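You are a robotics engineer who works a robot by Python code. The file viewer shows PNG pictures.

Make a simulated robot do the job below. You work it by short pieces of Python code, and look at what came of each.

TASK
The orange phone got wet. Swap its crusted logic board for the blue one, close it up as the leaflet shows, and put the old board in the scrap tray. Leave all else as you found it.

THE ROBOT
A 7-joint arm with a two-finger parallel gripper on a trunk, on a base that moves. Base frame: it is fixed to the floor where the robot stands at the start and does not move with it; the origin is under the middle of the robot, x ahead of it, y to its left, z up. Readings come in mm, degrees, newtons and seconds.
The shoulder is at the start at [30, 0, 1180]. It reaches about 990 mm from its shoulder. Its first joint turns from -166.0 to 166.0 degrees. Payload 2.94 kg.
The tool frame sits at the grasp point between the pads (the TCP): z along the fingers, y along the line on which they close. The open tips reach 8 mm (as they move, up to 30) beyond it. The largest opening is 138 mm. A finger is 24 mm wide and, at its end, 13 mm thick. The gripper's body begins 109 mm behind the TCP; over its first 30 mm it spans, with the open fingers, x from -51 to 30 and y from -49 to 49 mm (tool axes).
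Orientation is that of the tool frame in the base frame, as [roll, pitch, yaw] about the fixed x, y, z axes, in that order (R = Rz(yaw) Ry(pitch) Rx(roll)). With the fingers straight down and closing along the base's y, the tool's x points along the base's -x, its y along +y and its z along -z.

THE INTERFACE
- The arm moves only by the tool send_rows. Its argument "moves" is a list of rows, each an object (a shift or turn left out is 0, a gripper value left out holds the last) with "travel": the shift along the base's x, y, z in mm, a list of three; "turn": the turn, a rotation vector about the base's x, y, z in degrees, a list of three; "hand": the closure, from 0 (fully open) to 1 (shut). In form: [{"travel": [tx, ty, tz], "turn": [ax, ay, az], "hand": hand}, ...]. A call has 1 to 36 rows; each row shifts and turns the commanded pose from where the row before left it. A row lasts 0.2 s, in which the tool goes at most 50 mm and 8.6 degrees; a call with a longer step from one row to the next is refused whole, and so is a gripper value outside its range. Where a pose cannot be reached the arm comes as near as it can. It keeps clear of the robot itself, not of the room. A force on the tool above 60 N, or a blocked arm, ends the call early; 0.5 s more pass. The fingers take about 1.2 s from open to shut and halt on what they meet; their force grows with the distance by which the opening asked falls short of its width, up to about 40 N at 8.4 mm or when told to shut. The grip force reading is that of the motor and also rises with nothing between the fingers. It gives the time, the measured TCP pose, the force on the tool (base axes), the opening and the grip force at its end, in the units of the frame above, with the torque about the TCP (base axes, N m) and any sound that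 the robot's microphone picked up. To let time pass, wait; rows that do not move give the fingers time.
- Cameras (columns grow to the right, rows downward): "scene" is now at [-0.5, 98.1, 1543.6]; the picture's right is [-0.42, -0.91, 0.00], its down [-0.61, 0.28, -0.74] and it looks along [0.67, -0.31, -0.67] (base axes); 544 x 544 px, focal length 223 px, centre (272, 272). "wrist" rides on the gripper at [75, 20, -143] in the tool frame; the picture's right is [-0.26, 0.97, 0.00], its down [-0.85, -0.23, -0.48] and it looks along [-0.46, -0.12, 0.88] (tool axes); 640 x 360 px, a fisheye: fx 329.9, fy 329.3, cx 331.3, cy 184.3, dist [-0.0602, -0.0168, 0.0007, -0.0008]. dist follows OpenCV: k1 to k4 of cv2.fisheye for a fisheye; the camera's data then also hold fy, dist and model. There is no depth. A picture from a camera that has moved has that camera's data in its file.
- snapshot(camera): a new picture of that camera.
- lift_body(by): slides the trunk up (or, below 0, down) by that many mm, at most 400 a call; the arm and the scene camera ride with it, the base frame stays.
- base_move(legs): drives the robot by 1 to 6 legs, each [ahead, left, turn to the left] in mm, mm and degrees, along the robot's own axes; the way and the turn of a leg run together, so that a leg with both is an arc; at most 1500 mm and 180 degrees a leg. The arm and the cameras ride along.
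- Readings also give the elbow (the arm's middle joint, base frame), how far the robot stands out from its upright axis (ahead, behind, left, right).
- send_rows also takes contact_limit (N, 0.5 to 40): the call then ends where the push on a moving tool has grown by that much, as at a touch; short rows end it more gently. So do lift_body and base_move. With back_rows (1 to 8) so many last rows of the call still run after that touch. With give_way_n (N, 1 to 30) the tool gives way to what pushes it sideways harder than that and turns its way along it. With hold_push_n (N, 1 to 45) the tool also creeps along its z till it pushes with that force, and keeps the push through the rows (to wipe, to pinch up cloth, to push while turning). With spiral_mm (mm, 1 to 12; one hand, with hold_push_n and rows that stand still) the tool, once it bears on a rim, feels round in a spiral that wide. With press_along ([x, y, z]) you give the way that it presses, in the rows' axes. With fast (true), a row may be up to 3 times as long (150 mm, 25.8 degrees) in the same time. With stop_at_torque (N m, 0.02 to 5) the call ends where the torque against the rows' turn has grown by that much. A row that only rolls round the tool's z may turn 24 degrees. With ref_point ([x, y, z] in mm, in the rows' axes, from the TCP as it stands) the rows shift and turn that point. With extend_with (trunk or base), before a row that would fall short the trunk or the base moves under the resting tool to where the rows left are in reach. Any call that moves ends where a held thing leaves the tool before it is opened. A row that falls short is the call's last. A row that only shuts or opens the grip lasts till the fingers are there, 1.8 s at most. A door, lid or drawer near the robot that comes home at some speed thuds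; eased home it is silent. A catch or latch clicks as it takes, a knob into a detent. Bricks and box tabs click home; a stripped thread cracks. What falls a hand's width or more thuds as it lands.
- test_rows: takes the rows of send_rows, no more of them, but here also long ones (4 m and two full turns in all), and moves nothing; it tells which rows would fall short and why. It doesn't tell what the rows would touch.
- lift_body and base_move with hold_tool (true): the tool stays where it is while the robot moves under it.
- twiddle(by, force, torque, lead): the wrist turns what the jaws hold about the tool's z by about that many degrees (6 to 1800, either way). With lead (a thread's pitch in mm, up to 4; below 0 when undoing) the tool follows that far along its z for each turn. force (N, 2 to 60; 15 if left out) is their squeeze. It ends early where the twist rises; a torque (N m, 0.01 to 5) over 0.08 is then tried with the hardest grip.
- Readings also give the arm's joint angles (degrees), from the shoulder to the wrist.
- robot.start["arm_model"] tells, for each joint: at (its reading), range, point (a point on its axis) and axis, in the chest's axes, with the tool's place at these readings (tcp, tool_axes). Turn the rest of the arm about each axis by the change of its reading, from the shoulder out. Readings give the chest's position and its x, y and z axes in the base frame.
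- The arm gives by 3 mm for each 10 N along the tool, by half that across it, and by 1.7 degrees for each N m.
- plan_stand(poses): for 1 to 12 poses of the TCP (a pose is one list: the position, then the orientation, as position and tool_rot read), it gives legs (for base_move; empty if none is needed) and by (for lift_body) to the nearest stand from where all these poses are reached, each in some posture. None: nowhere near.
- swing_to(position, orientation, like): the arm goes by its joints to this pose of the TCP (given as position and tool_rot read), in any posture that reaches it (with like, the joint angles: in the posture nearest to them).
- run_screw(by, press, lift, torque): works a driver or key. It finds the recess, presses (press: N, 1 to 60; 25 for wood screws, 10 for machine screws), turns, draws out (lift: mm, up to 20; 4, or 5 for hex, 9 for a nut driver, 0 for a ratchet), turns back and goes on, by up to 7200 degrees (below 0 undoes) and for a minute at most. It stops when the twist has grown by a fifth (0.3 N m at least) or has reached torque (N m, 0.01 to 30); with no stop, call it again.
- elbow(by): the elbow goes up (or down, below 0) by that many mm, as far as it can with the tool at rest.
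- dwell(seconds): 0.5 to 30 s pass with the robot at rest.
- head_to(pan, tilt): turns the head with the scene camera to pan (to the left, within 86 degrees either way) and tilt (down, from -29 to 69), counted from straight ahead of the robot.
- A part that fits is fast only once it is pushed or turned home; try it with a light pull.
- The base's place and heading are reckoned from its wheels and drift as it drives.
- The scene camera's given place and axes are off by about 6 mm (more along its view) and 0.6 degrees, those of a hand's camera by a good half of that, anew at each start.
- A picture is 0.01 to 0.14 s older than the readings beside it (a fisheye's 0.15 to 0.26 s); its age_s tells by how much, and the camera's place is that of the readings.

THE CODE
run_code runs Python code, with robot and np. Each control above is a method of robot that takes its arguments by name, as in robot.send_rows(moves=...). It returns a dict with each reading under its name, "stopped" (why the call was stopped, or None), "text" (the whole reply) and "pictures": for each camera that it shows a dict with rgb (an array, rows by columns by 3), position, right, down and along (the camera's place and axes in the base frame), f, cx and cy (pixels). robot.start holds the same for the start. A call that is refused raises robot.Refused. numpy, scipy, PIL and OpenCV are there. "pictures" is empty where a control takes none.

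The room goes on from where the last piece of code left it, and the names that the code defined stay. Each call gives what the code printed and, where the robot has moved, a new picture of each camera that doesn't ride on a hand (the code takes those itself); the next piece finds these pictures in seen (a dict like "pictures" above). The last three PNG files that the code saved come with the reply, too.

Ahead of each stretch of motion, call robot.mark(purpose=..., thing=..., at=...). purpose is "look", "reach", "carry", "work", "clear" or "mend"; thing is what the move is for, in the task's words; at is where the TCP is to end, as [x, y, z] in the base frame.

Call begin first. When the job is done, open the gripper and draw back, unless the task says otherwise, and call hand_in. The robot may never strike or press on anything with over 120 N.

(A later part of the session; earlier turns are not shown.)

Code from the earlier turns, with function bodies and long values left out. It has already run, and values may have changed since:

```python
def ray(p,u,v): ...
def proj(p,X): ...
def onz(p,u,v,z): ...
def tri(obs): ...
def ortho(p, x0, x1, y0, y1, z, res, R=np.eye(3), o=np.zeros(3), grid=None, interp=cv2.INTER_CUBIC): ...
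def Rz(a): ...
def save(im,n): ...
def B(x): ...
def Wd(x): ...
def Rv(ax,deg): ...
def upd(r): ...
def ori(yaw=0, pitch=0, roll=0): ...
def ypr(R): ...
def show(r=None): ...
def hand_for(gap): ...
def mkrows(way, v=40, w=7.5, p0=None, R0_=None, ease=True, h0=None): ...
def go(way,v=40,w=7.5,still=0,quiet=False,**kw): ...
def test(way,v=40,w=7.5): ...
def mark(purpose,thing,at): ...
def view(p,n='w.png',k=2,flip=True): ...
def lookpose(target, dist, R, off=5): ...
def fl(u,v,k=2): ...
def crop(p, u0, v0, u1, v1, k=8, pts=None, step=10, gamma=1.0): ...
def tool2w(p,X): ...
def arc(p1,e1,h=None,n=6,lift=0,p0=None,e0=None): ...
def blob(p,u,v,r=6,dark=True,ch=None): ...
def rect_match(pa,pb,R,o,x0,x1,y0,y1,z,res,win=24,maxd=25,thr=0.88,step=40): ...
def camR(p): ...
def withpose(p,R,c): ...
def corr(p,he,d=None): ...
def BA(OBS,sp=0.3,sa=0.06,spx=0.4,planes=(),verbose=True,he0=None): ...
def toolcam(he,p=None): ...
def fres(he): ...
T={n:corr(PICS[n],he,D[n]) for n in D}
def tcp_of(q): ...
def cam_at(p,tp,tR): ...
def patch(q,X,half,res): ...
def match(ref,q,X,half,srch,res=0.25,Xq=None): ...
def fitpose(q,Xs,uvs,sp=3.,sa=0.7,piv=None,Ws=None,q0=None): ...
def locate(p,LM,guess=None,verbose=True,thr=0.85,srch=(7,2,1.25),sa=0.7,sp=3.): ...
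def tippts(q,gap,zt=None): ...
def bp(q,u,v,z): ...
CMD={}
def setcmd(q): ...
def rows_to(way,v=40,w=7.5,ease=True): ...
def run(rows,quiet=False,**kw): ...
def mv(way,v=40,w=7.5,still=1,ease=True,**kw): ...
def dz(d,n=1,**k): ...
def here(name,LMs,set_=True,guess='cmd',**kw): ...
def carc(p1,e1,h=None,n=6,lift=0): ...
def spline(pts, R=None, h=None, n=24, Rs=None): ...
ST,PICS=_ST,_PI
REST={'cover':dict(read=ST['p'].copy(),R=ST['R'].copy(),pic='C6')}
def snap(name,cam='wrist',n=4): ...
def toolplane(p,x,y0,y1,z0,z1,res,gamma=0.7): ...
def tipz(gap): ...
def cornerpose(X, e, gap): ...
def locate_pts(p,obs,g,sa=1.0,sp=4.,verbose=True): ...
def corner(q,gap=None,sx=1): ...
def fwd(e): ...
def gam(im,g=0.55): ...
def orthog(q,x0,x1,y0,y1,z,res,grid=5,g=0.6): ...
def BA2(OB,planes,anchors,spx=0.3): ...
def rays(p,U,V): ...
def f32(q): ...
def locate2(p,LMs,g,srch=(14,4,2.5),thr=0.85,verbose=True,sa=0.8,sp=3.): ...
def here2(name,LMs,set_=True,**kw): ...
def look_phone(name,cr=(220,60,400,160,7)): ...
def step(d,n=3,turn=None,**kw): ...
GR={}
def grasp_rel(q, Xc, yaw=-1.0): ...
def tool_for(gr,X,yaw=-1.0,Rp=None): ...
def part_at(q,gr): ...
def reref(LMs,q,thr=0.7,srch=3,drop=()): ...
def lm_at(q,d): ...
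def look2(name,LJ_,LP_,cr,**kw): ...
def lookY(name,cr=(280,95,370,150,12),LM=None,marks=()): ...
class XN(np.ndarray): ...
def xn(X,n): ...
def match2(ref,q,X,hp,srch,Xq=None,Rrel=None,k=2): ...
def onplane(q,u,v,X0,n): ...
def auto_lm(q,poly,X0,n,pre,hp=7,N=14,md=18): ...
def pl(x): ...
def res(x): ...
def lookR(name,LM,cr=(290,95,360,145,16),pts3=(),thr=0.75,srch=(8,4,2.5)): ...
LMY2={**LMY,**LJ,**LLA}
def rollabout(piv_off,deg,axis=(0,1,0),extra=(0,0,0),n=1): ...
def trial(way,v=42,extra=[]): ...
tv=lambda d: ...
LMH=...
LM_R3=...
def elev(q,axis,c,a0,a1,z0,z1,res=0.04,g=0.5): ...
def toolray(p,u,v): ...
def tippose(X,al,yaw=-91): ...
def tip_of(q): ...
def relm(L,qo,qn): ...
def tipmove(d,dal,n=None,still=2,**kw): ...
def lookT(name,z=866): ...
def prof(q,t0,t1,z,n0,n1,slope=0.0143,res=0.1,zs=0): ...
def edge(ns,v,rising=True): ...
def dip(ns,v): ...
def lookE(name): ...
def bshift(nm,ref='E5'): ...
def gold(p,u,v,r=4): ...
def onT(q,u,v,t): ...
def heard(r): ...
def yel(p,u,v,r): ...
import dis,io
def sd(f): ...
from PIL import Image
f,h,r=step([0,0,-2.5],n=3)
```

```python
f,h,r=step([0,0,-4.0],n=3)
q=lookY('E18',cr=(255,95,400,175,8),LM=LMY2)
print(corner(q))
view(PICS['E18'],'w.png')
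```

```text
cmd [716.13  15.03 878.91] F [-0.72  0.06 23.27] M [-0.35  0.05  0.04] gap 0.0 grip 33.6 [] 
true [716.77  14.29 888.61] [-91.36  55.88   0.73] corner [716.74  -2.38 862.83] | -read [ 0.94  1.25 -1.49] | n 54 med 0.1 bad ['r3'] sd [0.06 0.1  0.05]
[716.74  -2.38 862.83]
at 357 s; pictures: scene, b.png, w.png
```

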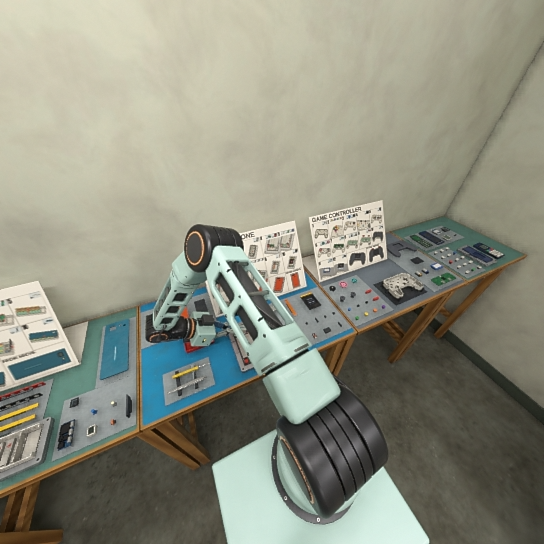

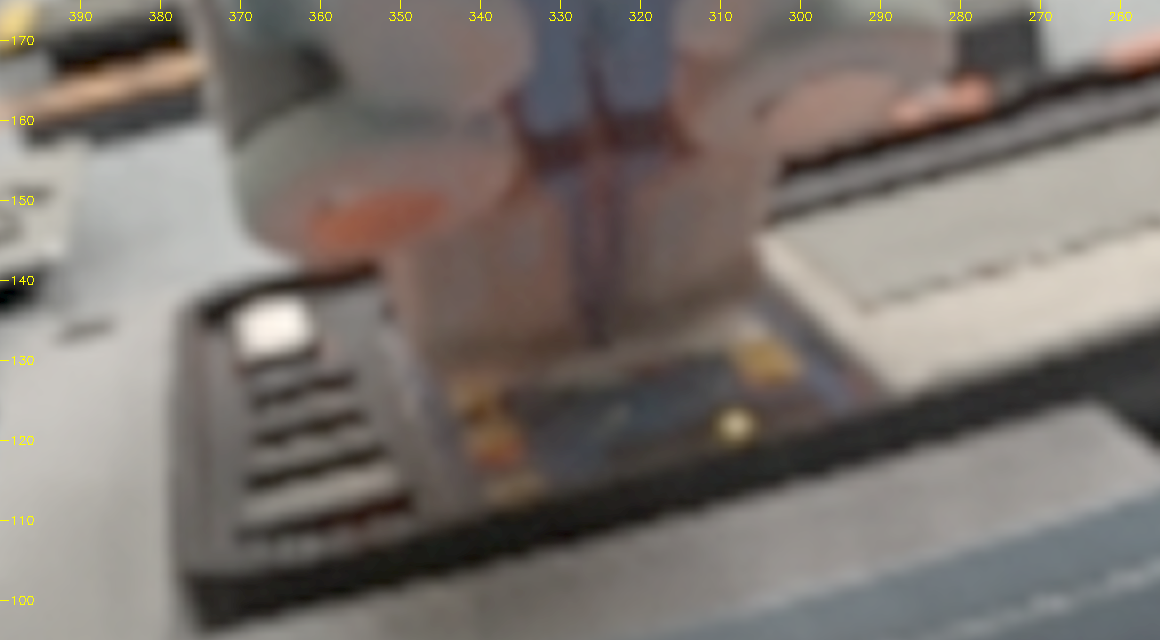

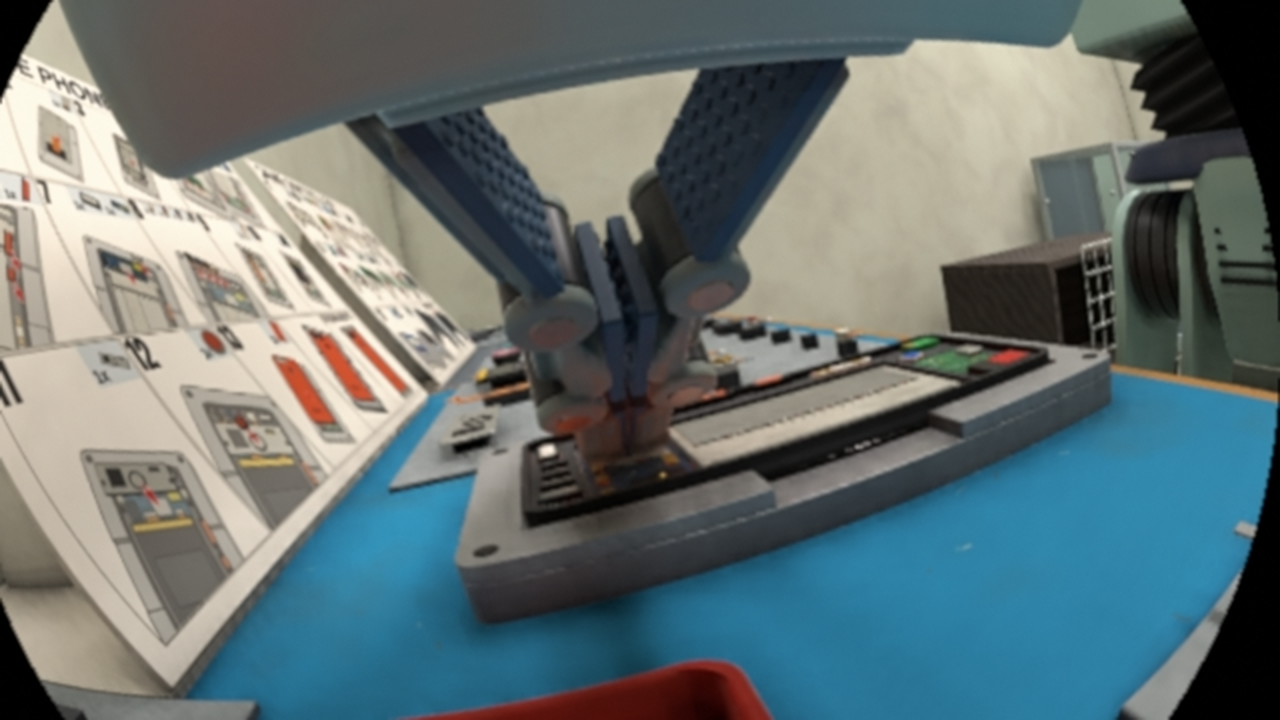

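```python
for nm,fn in [('H7','a.png'),('H13','b.png'),('H14','c.png')]:
    save(crop(PICS[nm],270,90,390,165,9,gamma=0.6),fn)
for k in ['white','red','blue','yellow']:
    print(k,REST[k],GR[k])
for nm in ['H4','H5','H6','H7','H8','H9','H10','H11','H12','H13','H14']:
    q=T[nm]; print(nm,q['true_p'],ypr(q['true_R']),corner(q),q['gap'],q['true_p']-q['tp'])
```

```text
white {'read': array([591.68, -88.78, 888.4 ]), 'R': array([[ 0.  ,  1.  , -0.01],
       [ 0.51, -0.01, -0.86],
       [-0.86, -0.  , -0.51]]), 'true': array([591.17, -87.28, 888.17]), 'trueR': array([[ 0.  ,  1.  , -0.01],
       [ 0.51, -0.01, -0.86],
       [-0.86, -0.  , -0.51]]), 'pic': 'H13'} {'pick_p': array([718.89, -10.76, 889.79]), 'pick_R': array([[-0.5 ,  0.02,  0.87],
       [ 0.01,  1.  , -0.02],
       [-0.87,  0.  , -0.5 ]]), 'pic': 'H7', 'gap': 7.4, 'home': True}
red {'read': array([ 593.05, -219.09,  889.7 ]), 'R': array([[ 0.  ,  1.  , -0.01],
       [ 0.5 , -0.01, -0.87],
       [-0.87, -0.  , -0.5 ]]), 'true': array([ 592.52, -217.69,  889.39]), 'trueR': array([[ 0.  ,  1.  , -0.02],
       [ 0.49, -0.02, -0.87],
       [-0.87, -0.01, -0.49]]), 'pic': 'R8'} {'pick_p': array([737.36,  17.57, 891.36]), 'pick_R': array([[ 0.02,  1.  , -0.01],
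       [ 0.5 , -0.02, -0.87],
       [-0.87,  0.01, -0.5 ]]), 'pic': 'R4', 'gap': 6.2, 'home': True}
blue {'read': array([ 653.3 , -135.75,  891.1 ]), 'R': array([[ 0.01,  1.  , -0.01],
       [ 0.5 , -0.01, -0.87],
       [-0.87, -0.  , -0.5 ]]), 'true': array([ 653.36, -133.8 ,  889.48]), 'trueR': array([[ 0.01,  1.  , -0.02],
       [ 0.49, -0.02, -0.87],
       [-0.87, -0.  , -0.49]]), 'pic': 'U10'} {'pick_p': array([737.82,  28.56, 891.61]), 'pick_R': array([[ 0.01,  1.  , -0.02],
       [ 0.49, -0.02, -0.87],
       [-0.87,  0.  , -0.49]]), 'pic': 'U6', 'gap': 7.6, 'home': True}
yellow {'read': array([653.75, -92.77, 889.5 ]), 'R': array([[ 0.01,  1.  , -0.01],
       [ 0.5 , -0.01, -0.86],
       [-0.86,  0.  , -0.5 ]]), 'true': array([654.59, -92.15, 888.86]), 'trueR': array([[ 0.01,  1.  , -0.02],
       [ 0.5 , -0.02, -0.86],
       [-0.87,  0.  , -0.5 ]]), 'pic': 'Y12'} {'pick_p': array([737.63,  40.71, 892.69]), 'pick_R': array([[ 0.01,  1.  , -0.02],
       [ 0.5 , -0.02, -0.87],
       [-0.87, -0.  , -0.5 ]]), 'pic': 'Y9', 'gap': 9.7}
H4 [718.96 -10.56 889.73] [-1.19 60.34  0.11] [738.28 -10.91 864.92] 7.5 [-0.97 -0.19 -0.57]
H5 [719.64 -15.46 894.02] [-1.21 60.    0.09] [738.13 -15.81 869.49] 0.1 [-1.55 -1.8  -1.78]
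H6 [718.88 -11.1  894.89] [-1.2  60.03  0.11] [738.4  -11.45 869.77] 12.1 [-1.21 -1.29 -0.71]
H7 [718.89 -10.76 889.79] [-1.18 60.31  0.07] [738.19 -11.12 864.97] 7.4 [-0.9  -2.51 -0.91]
H8 [720.57 -10.67 891.17] [-1.18 59.66  0.08] [739.58 -11.02 866.14] 7.4 [-3.77 -0.82 -1.53]
H9 [721.73 -11.3  903.02] [-1.2  60.15  0.08] [740.96 -11.66 878.15] 7.4 [-1.4  -1.34 -0.68]
H10 [594.64 -84.89 891.74] [-90.53  59.55  -0.4 ] [ 594.26 -103.86  866.66] 7.4 [-1.14  1.8  -1.06]
H11 [592.88 -85.37 889.3 ] [-90.53  59.52  -0.31] [ 592.54 -104.32  864.22] 7.4 [-0.94  0.9  -0.7 ]
H12 [590.9  -87.09 888.22] [-90.53  59.49  -0.32] [ 590.56 -106.03  863.13] 7.4 [-0.31  1.51 -0.28]
H13 [591.17 -87.28 888.17] [-90.48  59.59  -0.44] [ 590.79 -106.27  863.11] 7.4 [-0.5   1.5  -0.23]
H14 [591.29 -86.93 896.5 ] [-90.53  59.71  -0.45] [ 590.88 -106.37  871.25] 12.9 [-0.95  2.43 -0.7 ]
at 357 s; pictures: a.png, b.png, c.png
```

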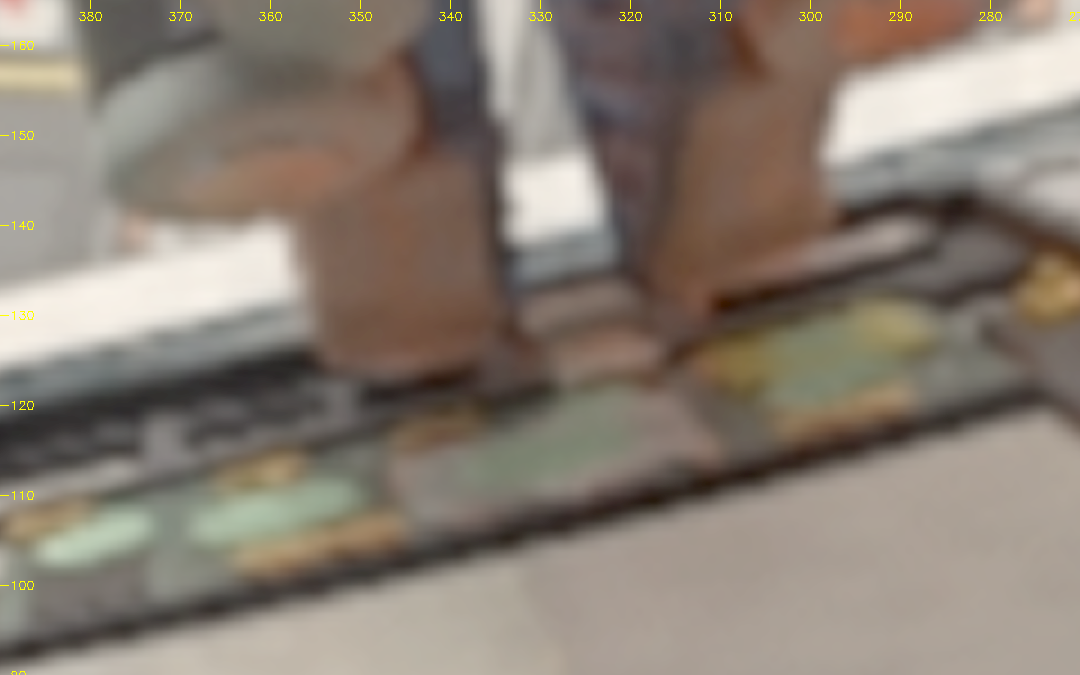

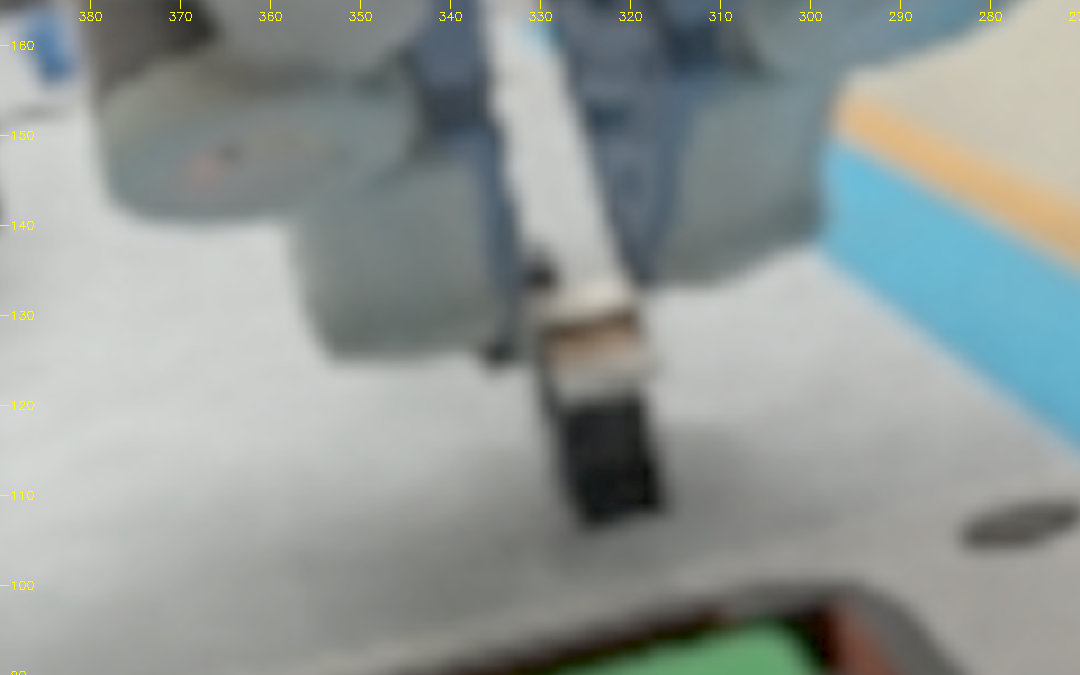

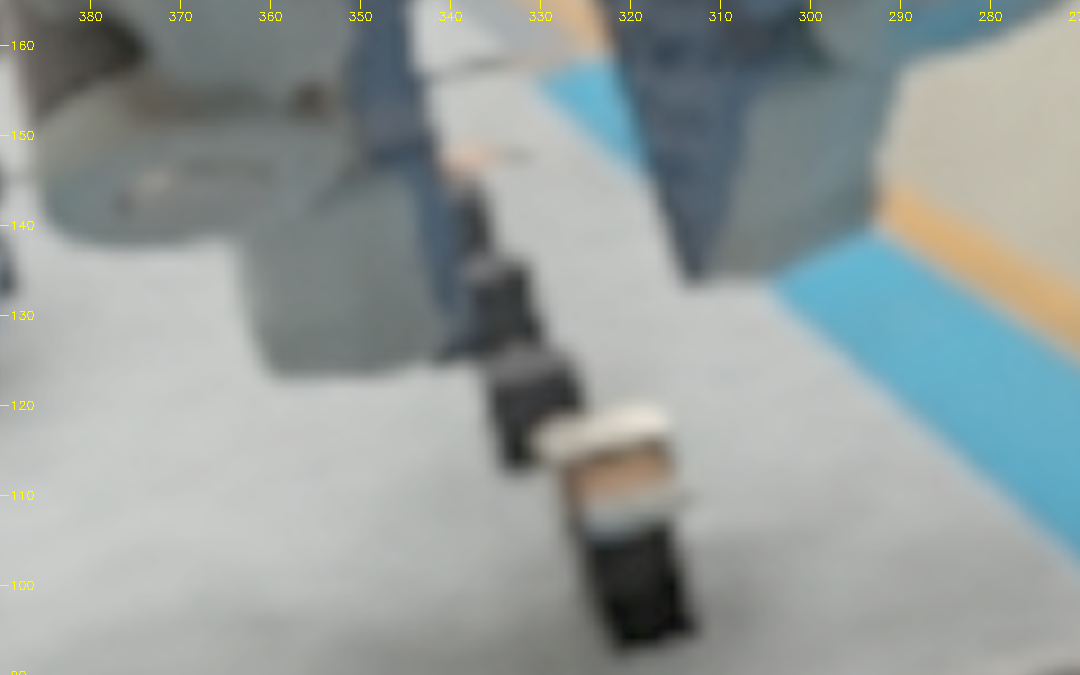

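```python
from scipy.special import comb
def curve(p0,e0,ctrl,e1=None,h=None,n=24,h_from=0.15,u0=0.08,u1=0.88):
    P=np.array([p0]+[list(x) for x in ctrl],float); k=len(P)-1
    e0=np.array(e0,float); e1=e0 if e1 is None else np.array(e1,float); out=[]
    for u in np.linspace(0,1,n+1)[1:]:
        b=np.array([comb(k,i)*u**i*(1-u)**(k-i) for i in range(k+1)])
        s=np.clip((u-u0)/(u1-u0),0,1)
        out.append((b@P,ori(*(e0+(e1-e0)*s)),h if u>h_from else None))
    return out
def test(way,**k):
    rows=rows_to(way,**k); r=robot.test_rows(moves=rows[:36]); print(len(rows),r['text'][:400])
tg=T['H14']['true_p'].copy(); eW=ypr(T['H13']['true_R'])
p1=CMD['p']+[0,0,14]; e0=ypr(CMD['R'])
way=[(p1,CMD['R'],None)]+curve(p1,e0,[p1+[0,0,30],tg+[20,15,30],tg],eW,hand_for(13))
test(way)
mark('reach','white camera',tg)
r=mv(way,still=2)
q=lookR('W2',LM_R3)
print(corner(q))
view(PICS['W2'],'w.png')
```

```text
6 every row is in reach
t 358.5 p [590.54 -86.8  897.8 ] ypr [-89.7  59.5  -0.6] F [ 1.46 -0.04 -0.2 ] M [0.01 0.02 0.01] gap 12.8 grip 0.0 stop None
    ['mean force: [0.02, -0.16, -0.37]', "joints allow a turn about the tool's z of: [210.0, -180.0]"]
    cmd [591.29 -86.93 896.5 ] [-90.48  59.59  -0.44] est [589.81 -86.48 897.71]
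true [589.76 -85.58 897.79] [-89.84  59.81  -0.95] corner [ 589.32 -105.05  872.57] | -read [-0.78  1.23 -0.01] | n 37 med 0.11 bad [] sd [0.23 0.56 0.27]
[ 589.32 -105.05  872.57]
at 359 s; pictures: scene, b.png, w.png
```

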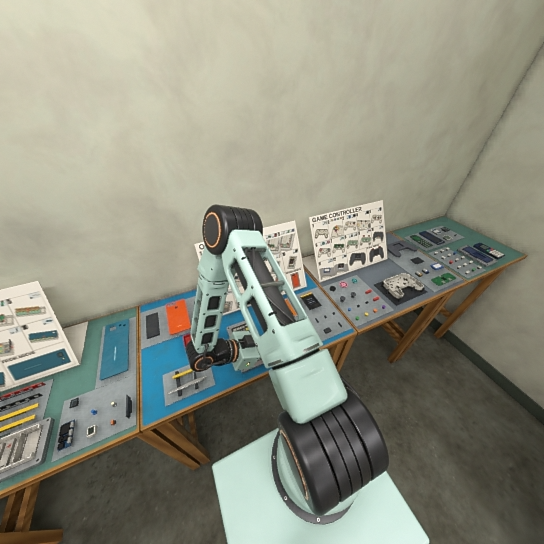

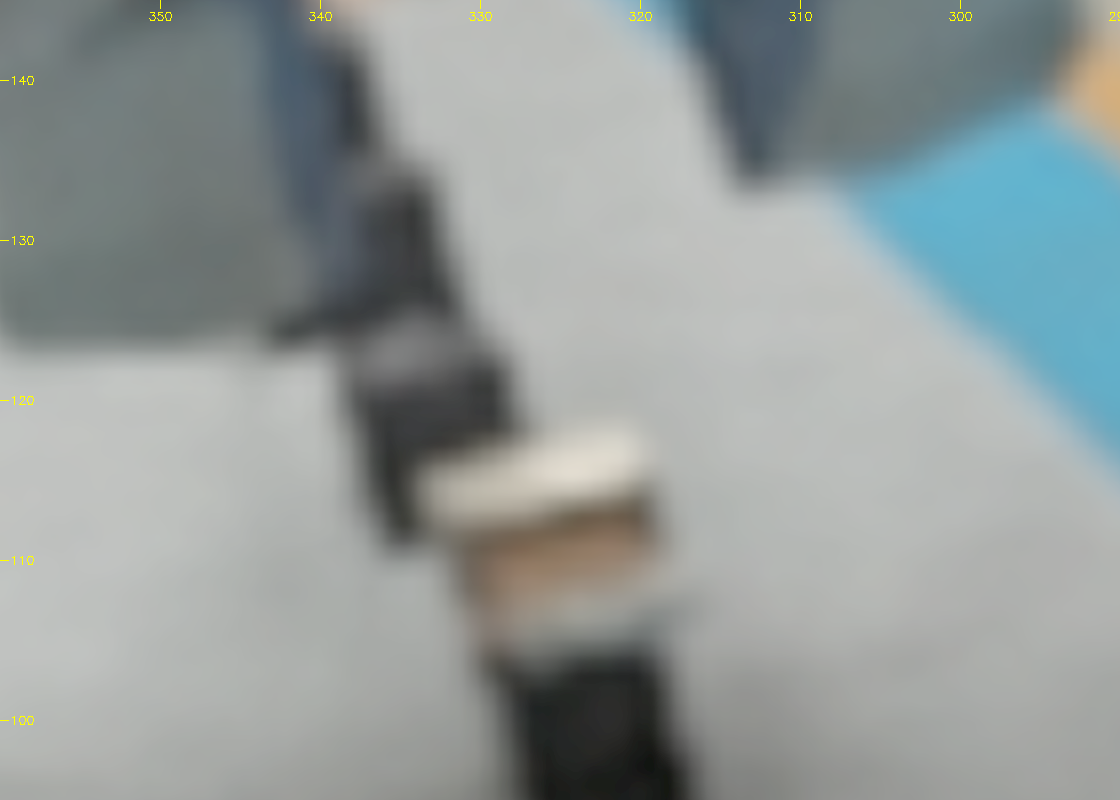

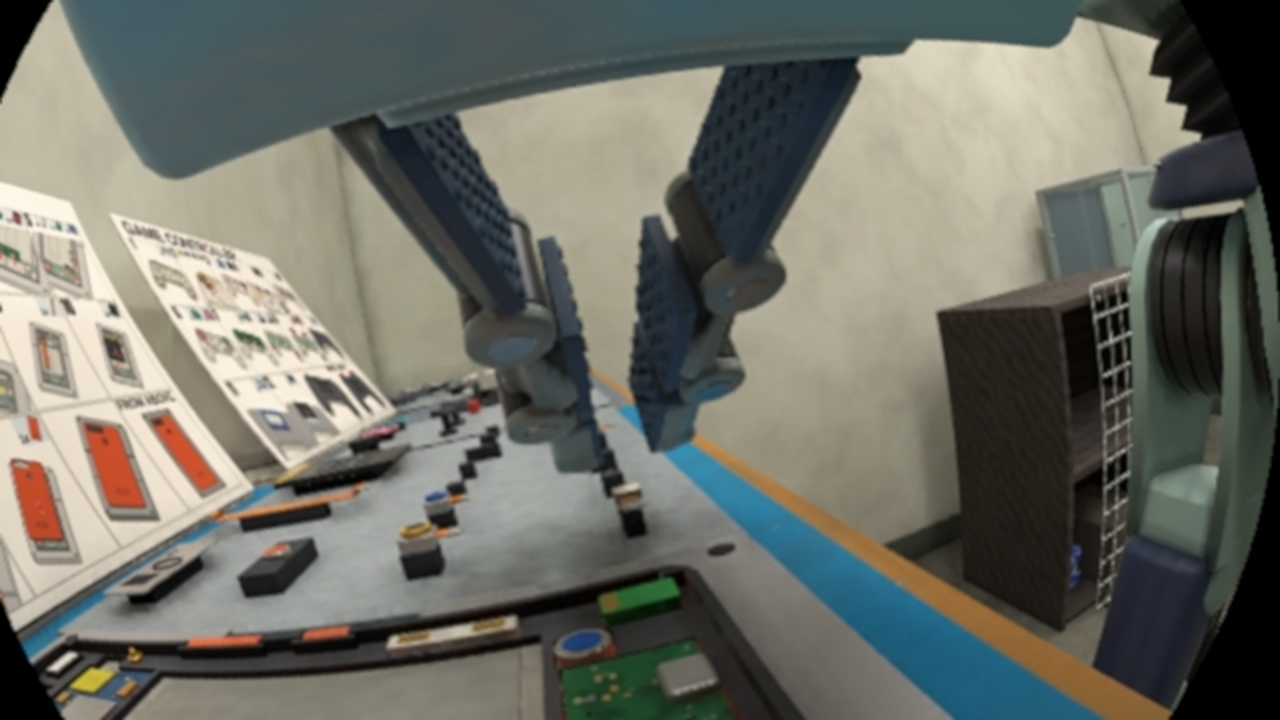

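```python
ims=[crop(PICS[n],535,0,635,50,10,gamma=0.55) for n in ['H14','W2']]
def stack(ims,n,axis=0):
    A=[np.array(i) for i in ims]
    if axis==0:
        w=max(a.shape[1] for a in A); A=[np.pad(a,((0,4),(0,w-a.shape[1]),(0,0))) for a in A]
    else:
        h=max(a.shape[0] for a in A); A=[np.pad(a,((0,h-a.shape[0]),(0,4),(0,0))) for a in A]
    Image.fromarray(np.concatenate(A,axis)).save(n)
stack(ims,'a.png')
stack([elev(T[n],'t',-28.3,738,690,857,870) for n in ['H14','W2']],'c.png')
```

```text
Traceback (most recent call last):
  File "code222", line 10, in <module>
    stack([elev(T[n],'t',-28.3,738,690,857,870) for n in ['H14','W2']],'c.png')
    ~~~~~^^^^^^^^^^^^^^^^^^^^^^^^^^^^^^^^^^^^^^^^^^^^^^^^^^^^^^^^^^^^^^^^^^^^^^
  File "code222", line 3, in stack
    A=[np.array(i) for i in ims]
       ~~~~~~~~^^^
ValueError: setting an array element with a sequence. The requested array has an inhomogeneous shape after 1 dimensions. The detected shape was (4,) + inhomogeneous part.
at 359 s; pictures: a.png
```

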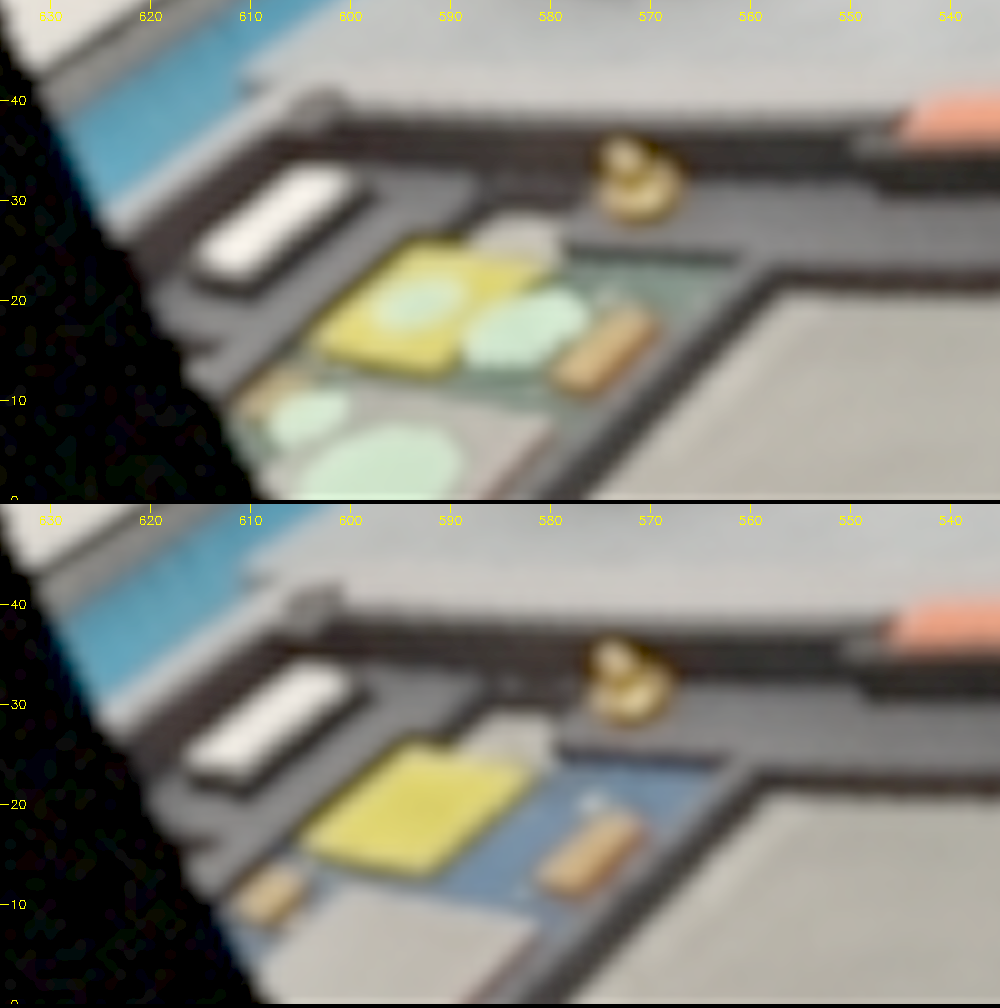

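```python
setcmd(q)
tgW=T['H13']['true_p'].copy(); RW=T['H13']['true_R'].copy()
mark('reach','white camera',tgW)
r=mv([(tgW+[0,0,0.3],RW,None)],v=5,still=2,contact_limit=4)
q=lookR('W3',LM_R3)
print(q['true_p']-tgW, ypr(q['true_R'])-ypr(RW))
stack([crop(PICS[n],295,100,355,140,14,gamma=0.6) for n in ['H13','W3']],'b.png')
```

```text
t 359.7 p [593.11 -88.72 888.7 ] ypr [-89.7  59.3  -0.6] F [ 0.17 -0.27 -0.3 ] M [0.01 0.   0.01] gap 12.8 grip 0.0 stop None
    ['mean force: [0.16, -0.17, -0.03]', "joints allow a turn about the tool's z of: [210.0, -180.0]"]
    cmd [591.17 -87.28 888.47] [-90.48  59.59  -0.44] est [592.32 -87.5  888.69]
true [592.47 -87.46 888.19] [-89.87  59.76  -1.01] corner [ 592.   -106.91  862.96] | -read [-0.63  1.26 -0.51] | n 37 med 0.11 bad [] sd [0.25 0.52 0.23]
[ 1.3  -0.18  0.03] [ 0.61  0.16 -0.57]
at 360 s; pictures: scene, b.png
```

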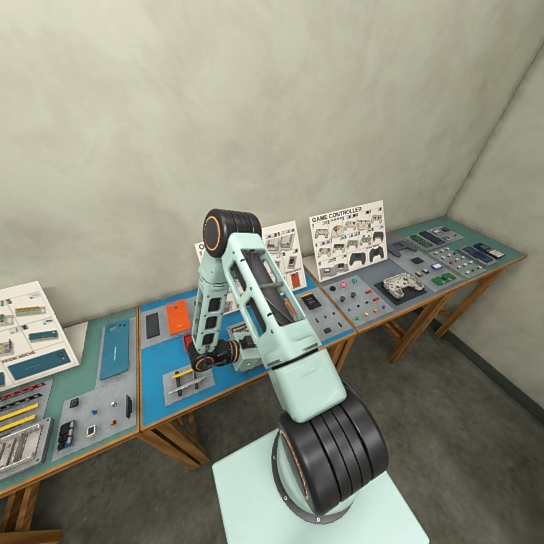

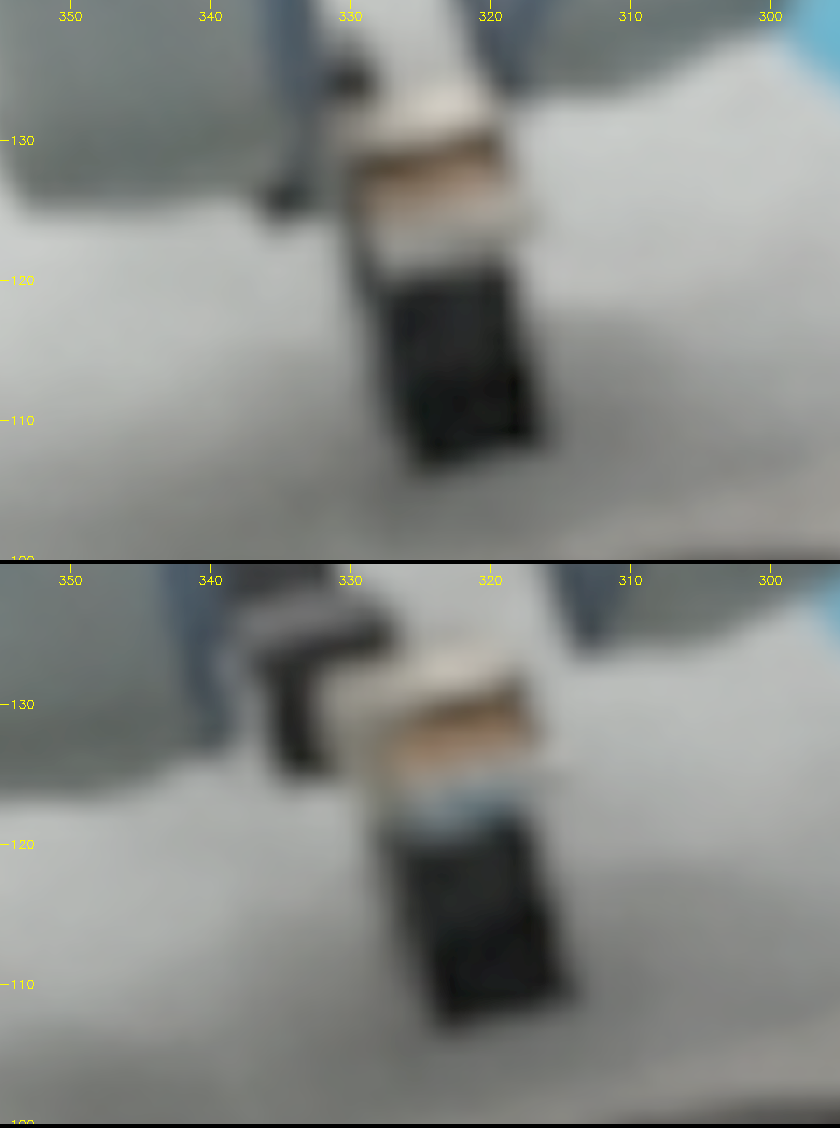

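```python
setcmd(q)
f,h,r=step([-0.9,0.35,0],n=1)
q=lookR('W4',LM_R3)
print(corner(q,7.4)-corner(T['H13']), ypr(q['true_R'])-ypr(RW))
stack([crop(PICS[n],295,100,355,140,14,gamma=0.6) for n in ['H13','W4']],'b.png')
```

```text
cmd [591.57 -87.11 888.19] F [-0.51  0.01  0.46] M [ 0.01  0.   -0.01] gap 12.8 grip 0.1 [] 
true [592.43 -87.45 887.85] [-89.82  59.74  -1.03] corner [ 591.97 -106.89  862.62] | -read [-0.58  1.3  -0.85] | n 38 med 0.1 bad [] sd [0.27 0.53 0.23]
[ 1.18 -0.23 -0.26] [ 0.66  0.15 -0.59]
at 360 s; pictures: scene, b.png
```

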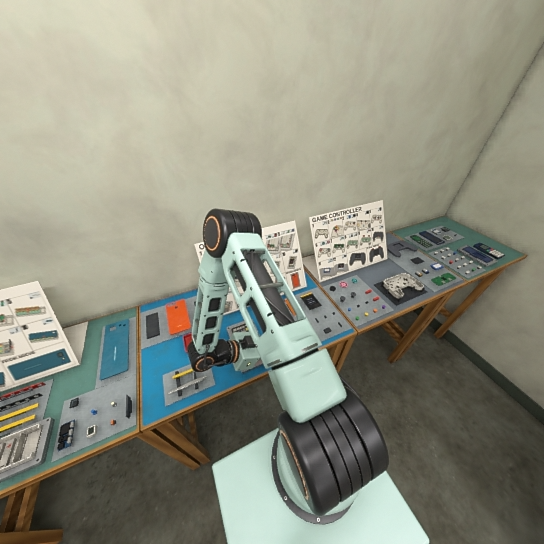

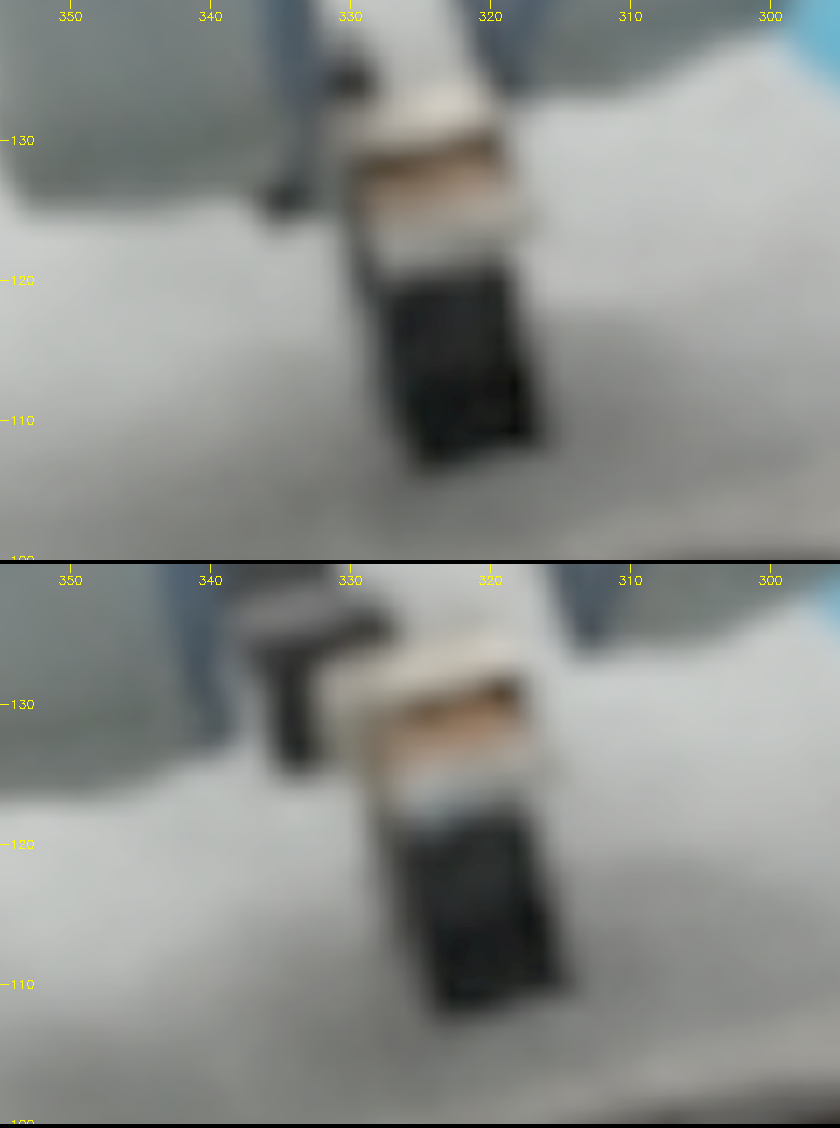

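```python
f,h,r=step([-0.8,0.0,0.2],n=1)
q=lookR('W5',LM_R3)
print(corner(q,7.4)-corner(T['H13']), ypr(q['true_R'])-ypr(RW))
stack([crop(PICS[n],295,100,355,140,14,gamma=0.6) for n in ['H13','W5']],'b.png')
```

```text
cmd [590.77 -87.11 888.39] F [ 0.05 -0.08 -0.22] M [-0.01  0.04  0.04] gap 12.8 grip 0.1 [] 
true [590.92 -87.88 887.91] [-89.77  59.73  -1.07] corner [ 590.45 -107.32  862.67] | -read [-0.39  0.69 -0.19] | n 37 med 0.11 bad [] sd [0.3  0.55 0.23]
[-0.33 -0.66 -0.2 ] [ 0.71  0.14 -0.63]
at 361 s; pictures: scene, b.png
```

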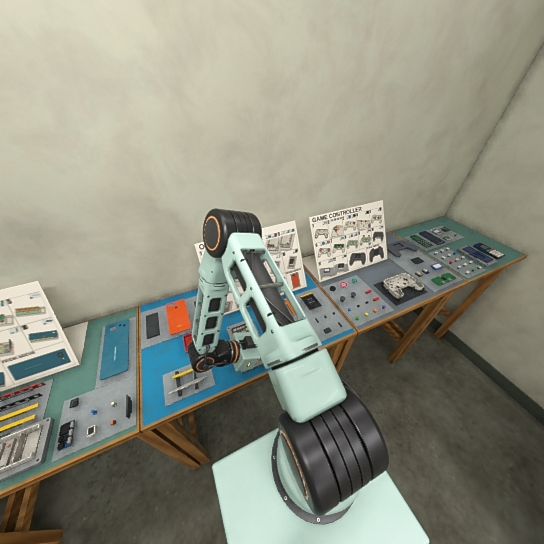

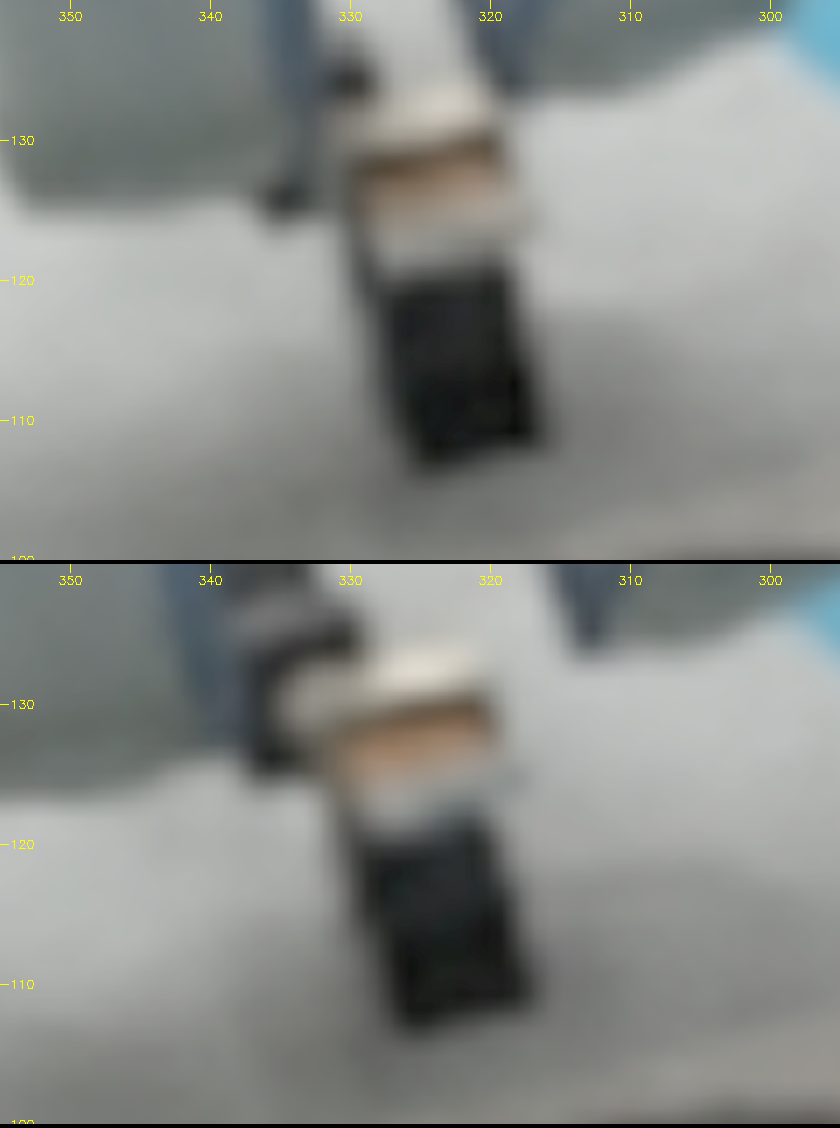

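```python
mark('reach','white camera',CMD['p'])
r=run([{'hand':hand_for(2)},{},{}])
q=lookR('W6',LM_R3)
print(corner(q)-corner(T['H13']), ypr(q['true_R'])-ypr(RW))
stack([crop(PICS[n],295,100,355,140,14,gamma=0.6) for n in ['H13','W6']],'b.png')
```

```text
t 362.3 p [591.38 -88.45 888.1 ] ypr [-90.1  59.2  -0.7] F [-0.49  0.29  0.  ] M [-0.01 -0.01 -0.01] gap 7.7 grip 40.1 stop None
    ['mean force: [-0.05, 0.06, -0.06]', "joints allow a turn about the tool's z of: [160.0, -180.0]"]
    cmd [590.77 -87.11 888.39] [-89.87  59.76  -1.01] est [590.75 -87.19 887.59]
true [591.23 -88.03 887.87] [-90.31  59.75  -1.03] corner [ 590.61 -107.11  862.85] | -read [-0.15  0.41 -0.23] | n 36 med 0.12 bad [] sd [0.26 0.54 0.24]
[-0.18 -0.84 -0.26] [ 0.17  0.15 -0.59]
at 362 s; pictures: scene, b.png
```

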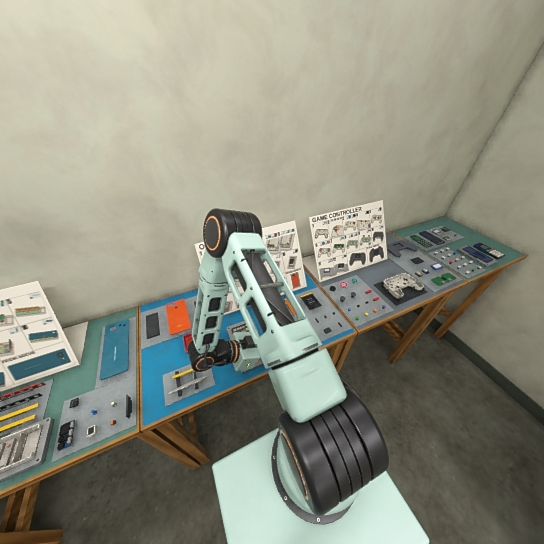

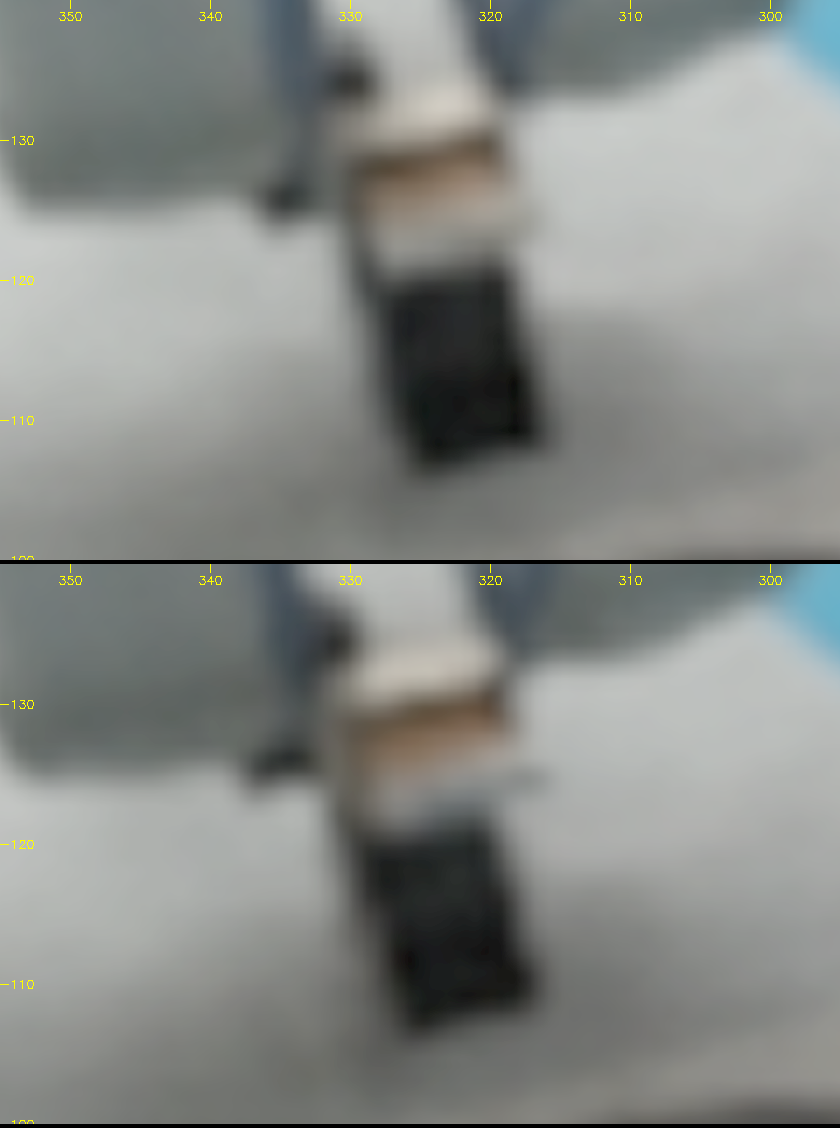

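```python
setcmd(q)
GW=dict(off=corner(q)-corner(T['H13']))
e0=ypr(CMD['R']); eH=ypr(T['H7']['true_R'])
tgH=T['H7']['true_p']+[0.5,0,7.5]
p1=CMD['p']+[0,0,8]
way=[(p1,CMD['R'],None,8)]+curve(p1,e0,[p1+[0,0,22],tgH+[-35,-35,14],tgH+[0,0,10],tgH],eH,None)
test(way,v=30)
for w in way[::3]: print(w[0],ypr(w[1]))
print(len(LMH), list(LMH.keys())[:80] if hasattr(LMH,'keys') else type(LMH))
k=list(LMH.keys())[0]; print(k,[ (type(x), getattr(x,'shape',None)) for x in LMH[k]] if not isinstance(LMH[k],dict) else LMH[k].keys())
view(PICS['H9'],'w.png'); view(PICS['H7'],'a.png')
```

```text
15 every row is in reach
[591.23 -88.03 895.87] [-90.31  59.75  -1.03]
[598.83 -84.45 904.43] [-85.29  59.78  -0.97]
[617.39 -75.19 908.95] [-71.37  59.87  -0.8 ]
[641.37 -62.38 910.54] [-57.44  59.95  -0.63]
[666.22 -48.03 910.1 ] [-43.52  60.04  -0.45]
[688.43 -34.01 908.25] [-29.59  60.13  -0.28]
[705.5  -22.06 905.42] [-15.67  60.22  -0.11]
[715.97 -13.81 901.79] [-1.74 60.3   0.07]
[719.39 -10.76 897.29] [-1.18 60.31  0.07]
28 ['lh0', 'lh1', 'lh2', 'lh3', 'lh4', 'lh5', 'lh6', 'lh7', 'lh8', 'lh9', 'lh10', 'lh11', 'lh12', 'lh13', 'li0', 'li1', 'li2', 'li3', 'tray', 'simA', 'simB', 'b2', 'b1', 'vib', 'gl', 'mat', 'rA', 'ycam']
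lh0 [(<class 'dict'>, None), (<class 'XN'>, (3,)), (<class 'int'>, None)]
at 362 s; pictures: scene, w.png, a.png
```

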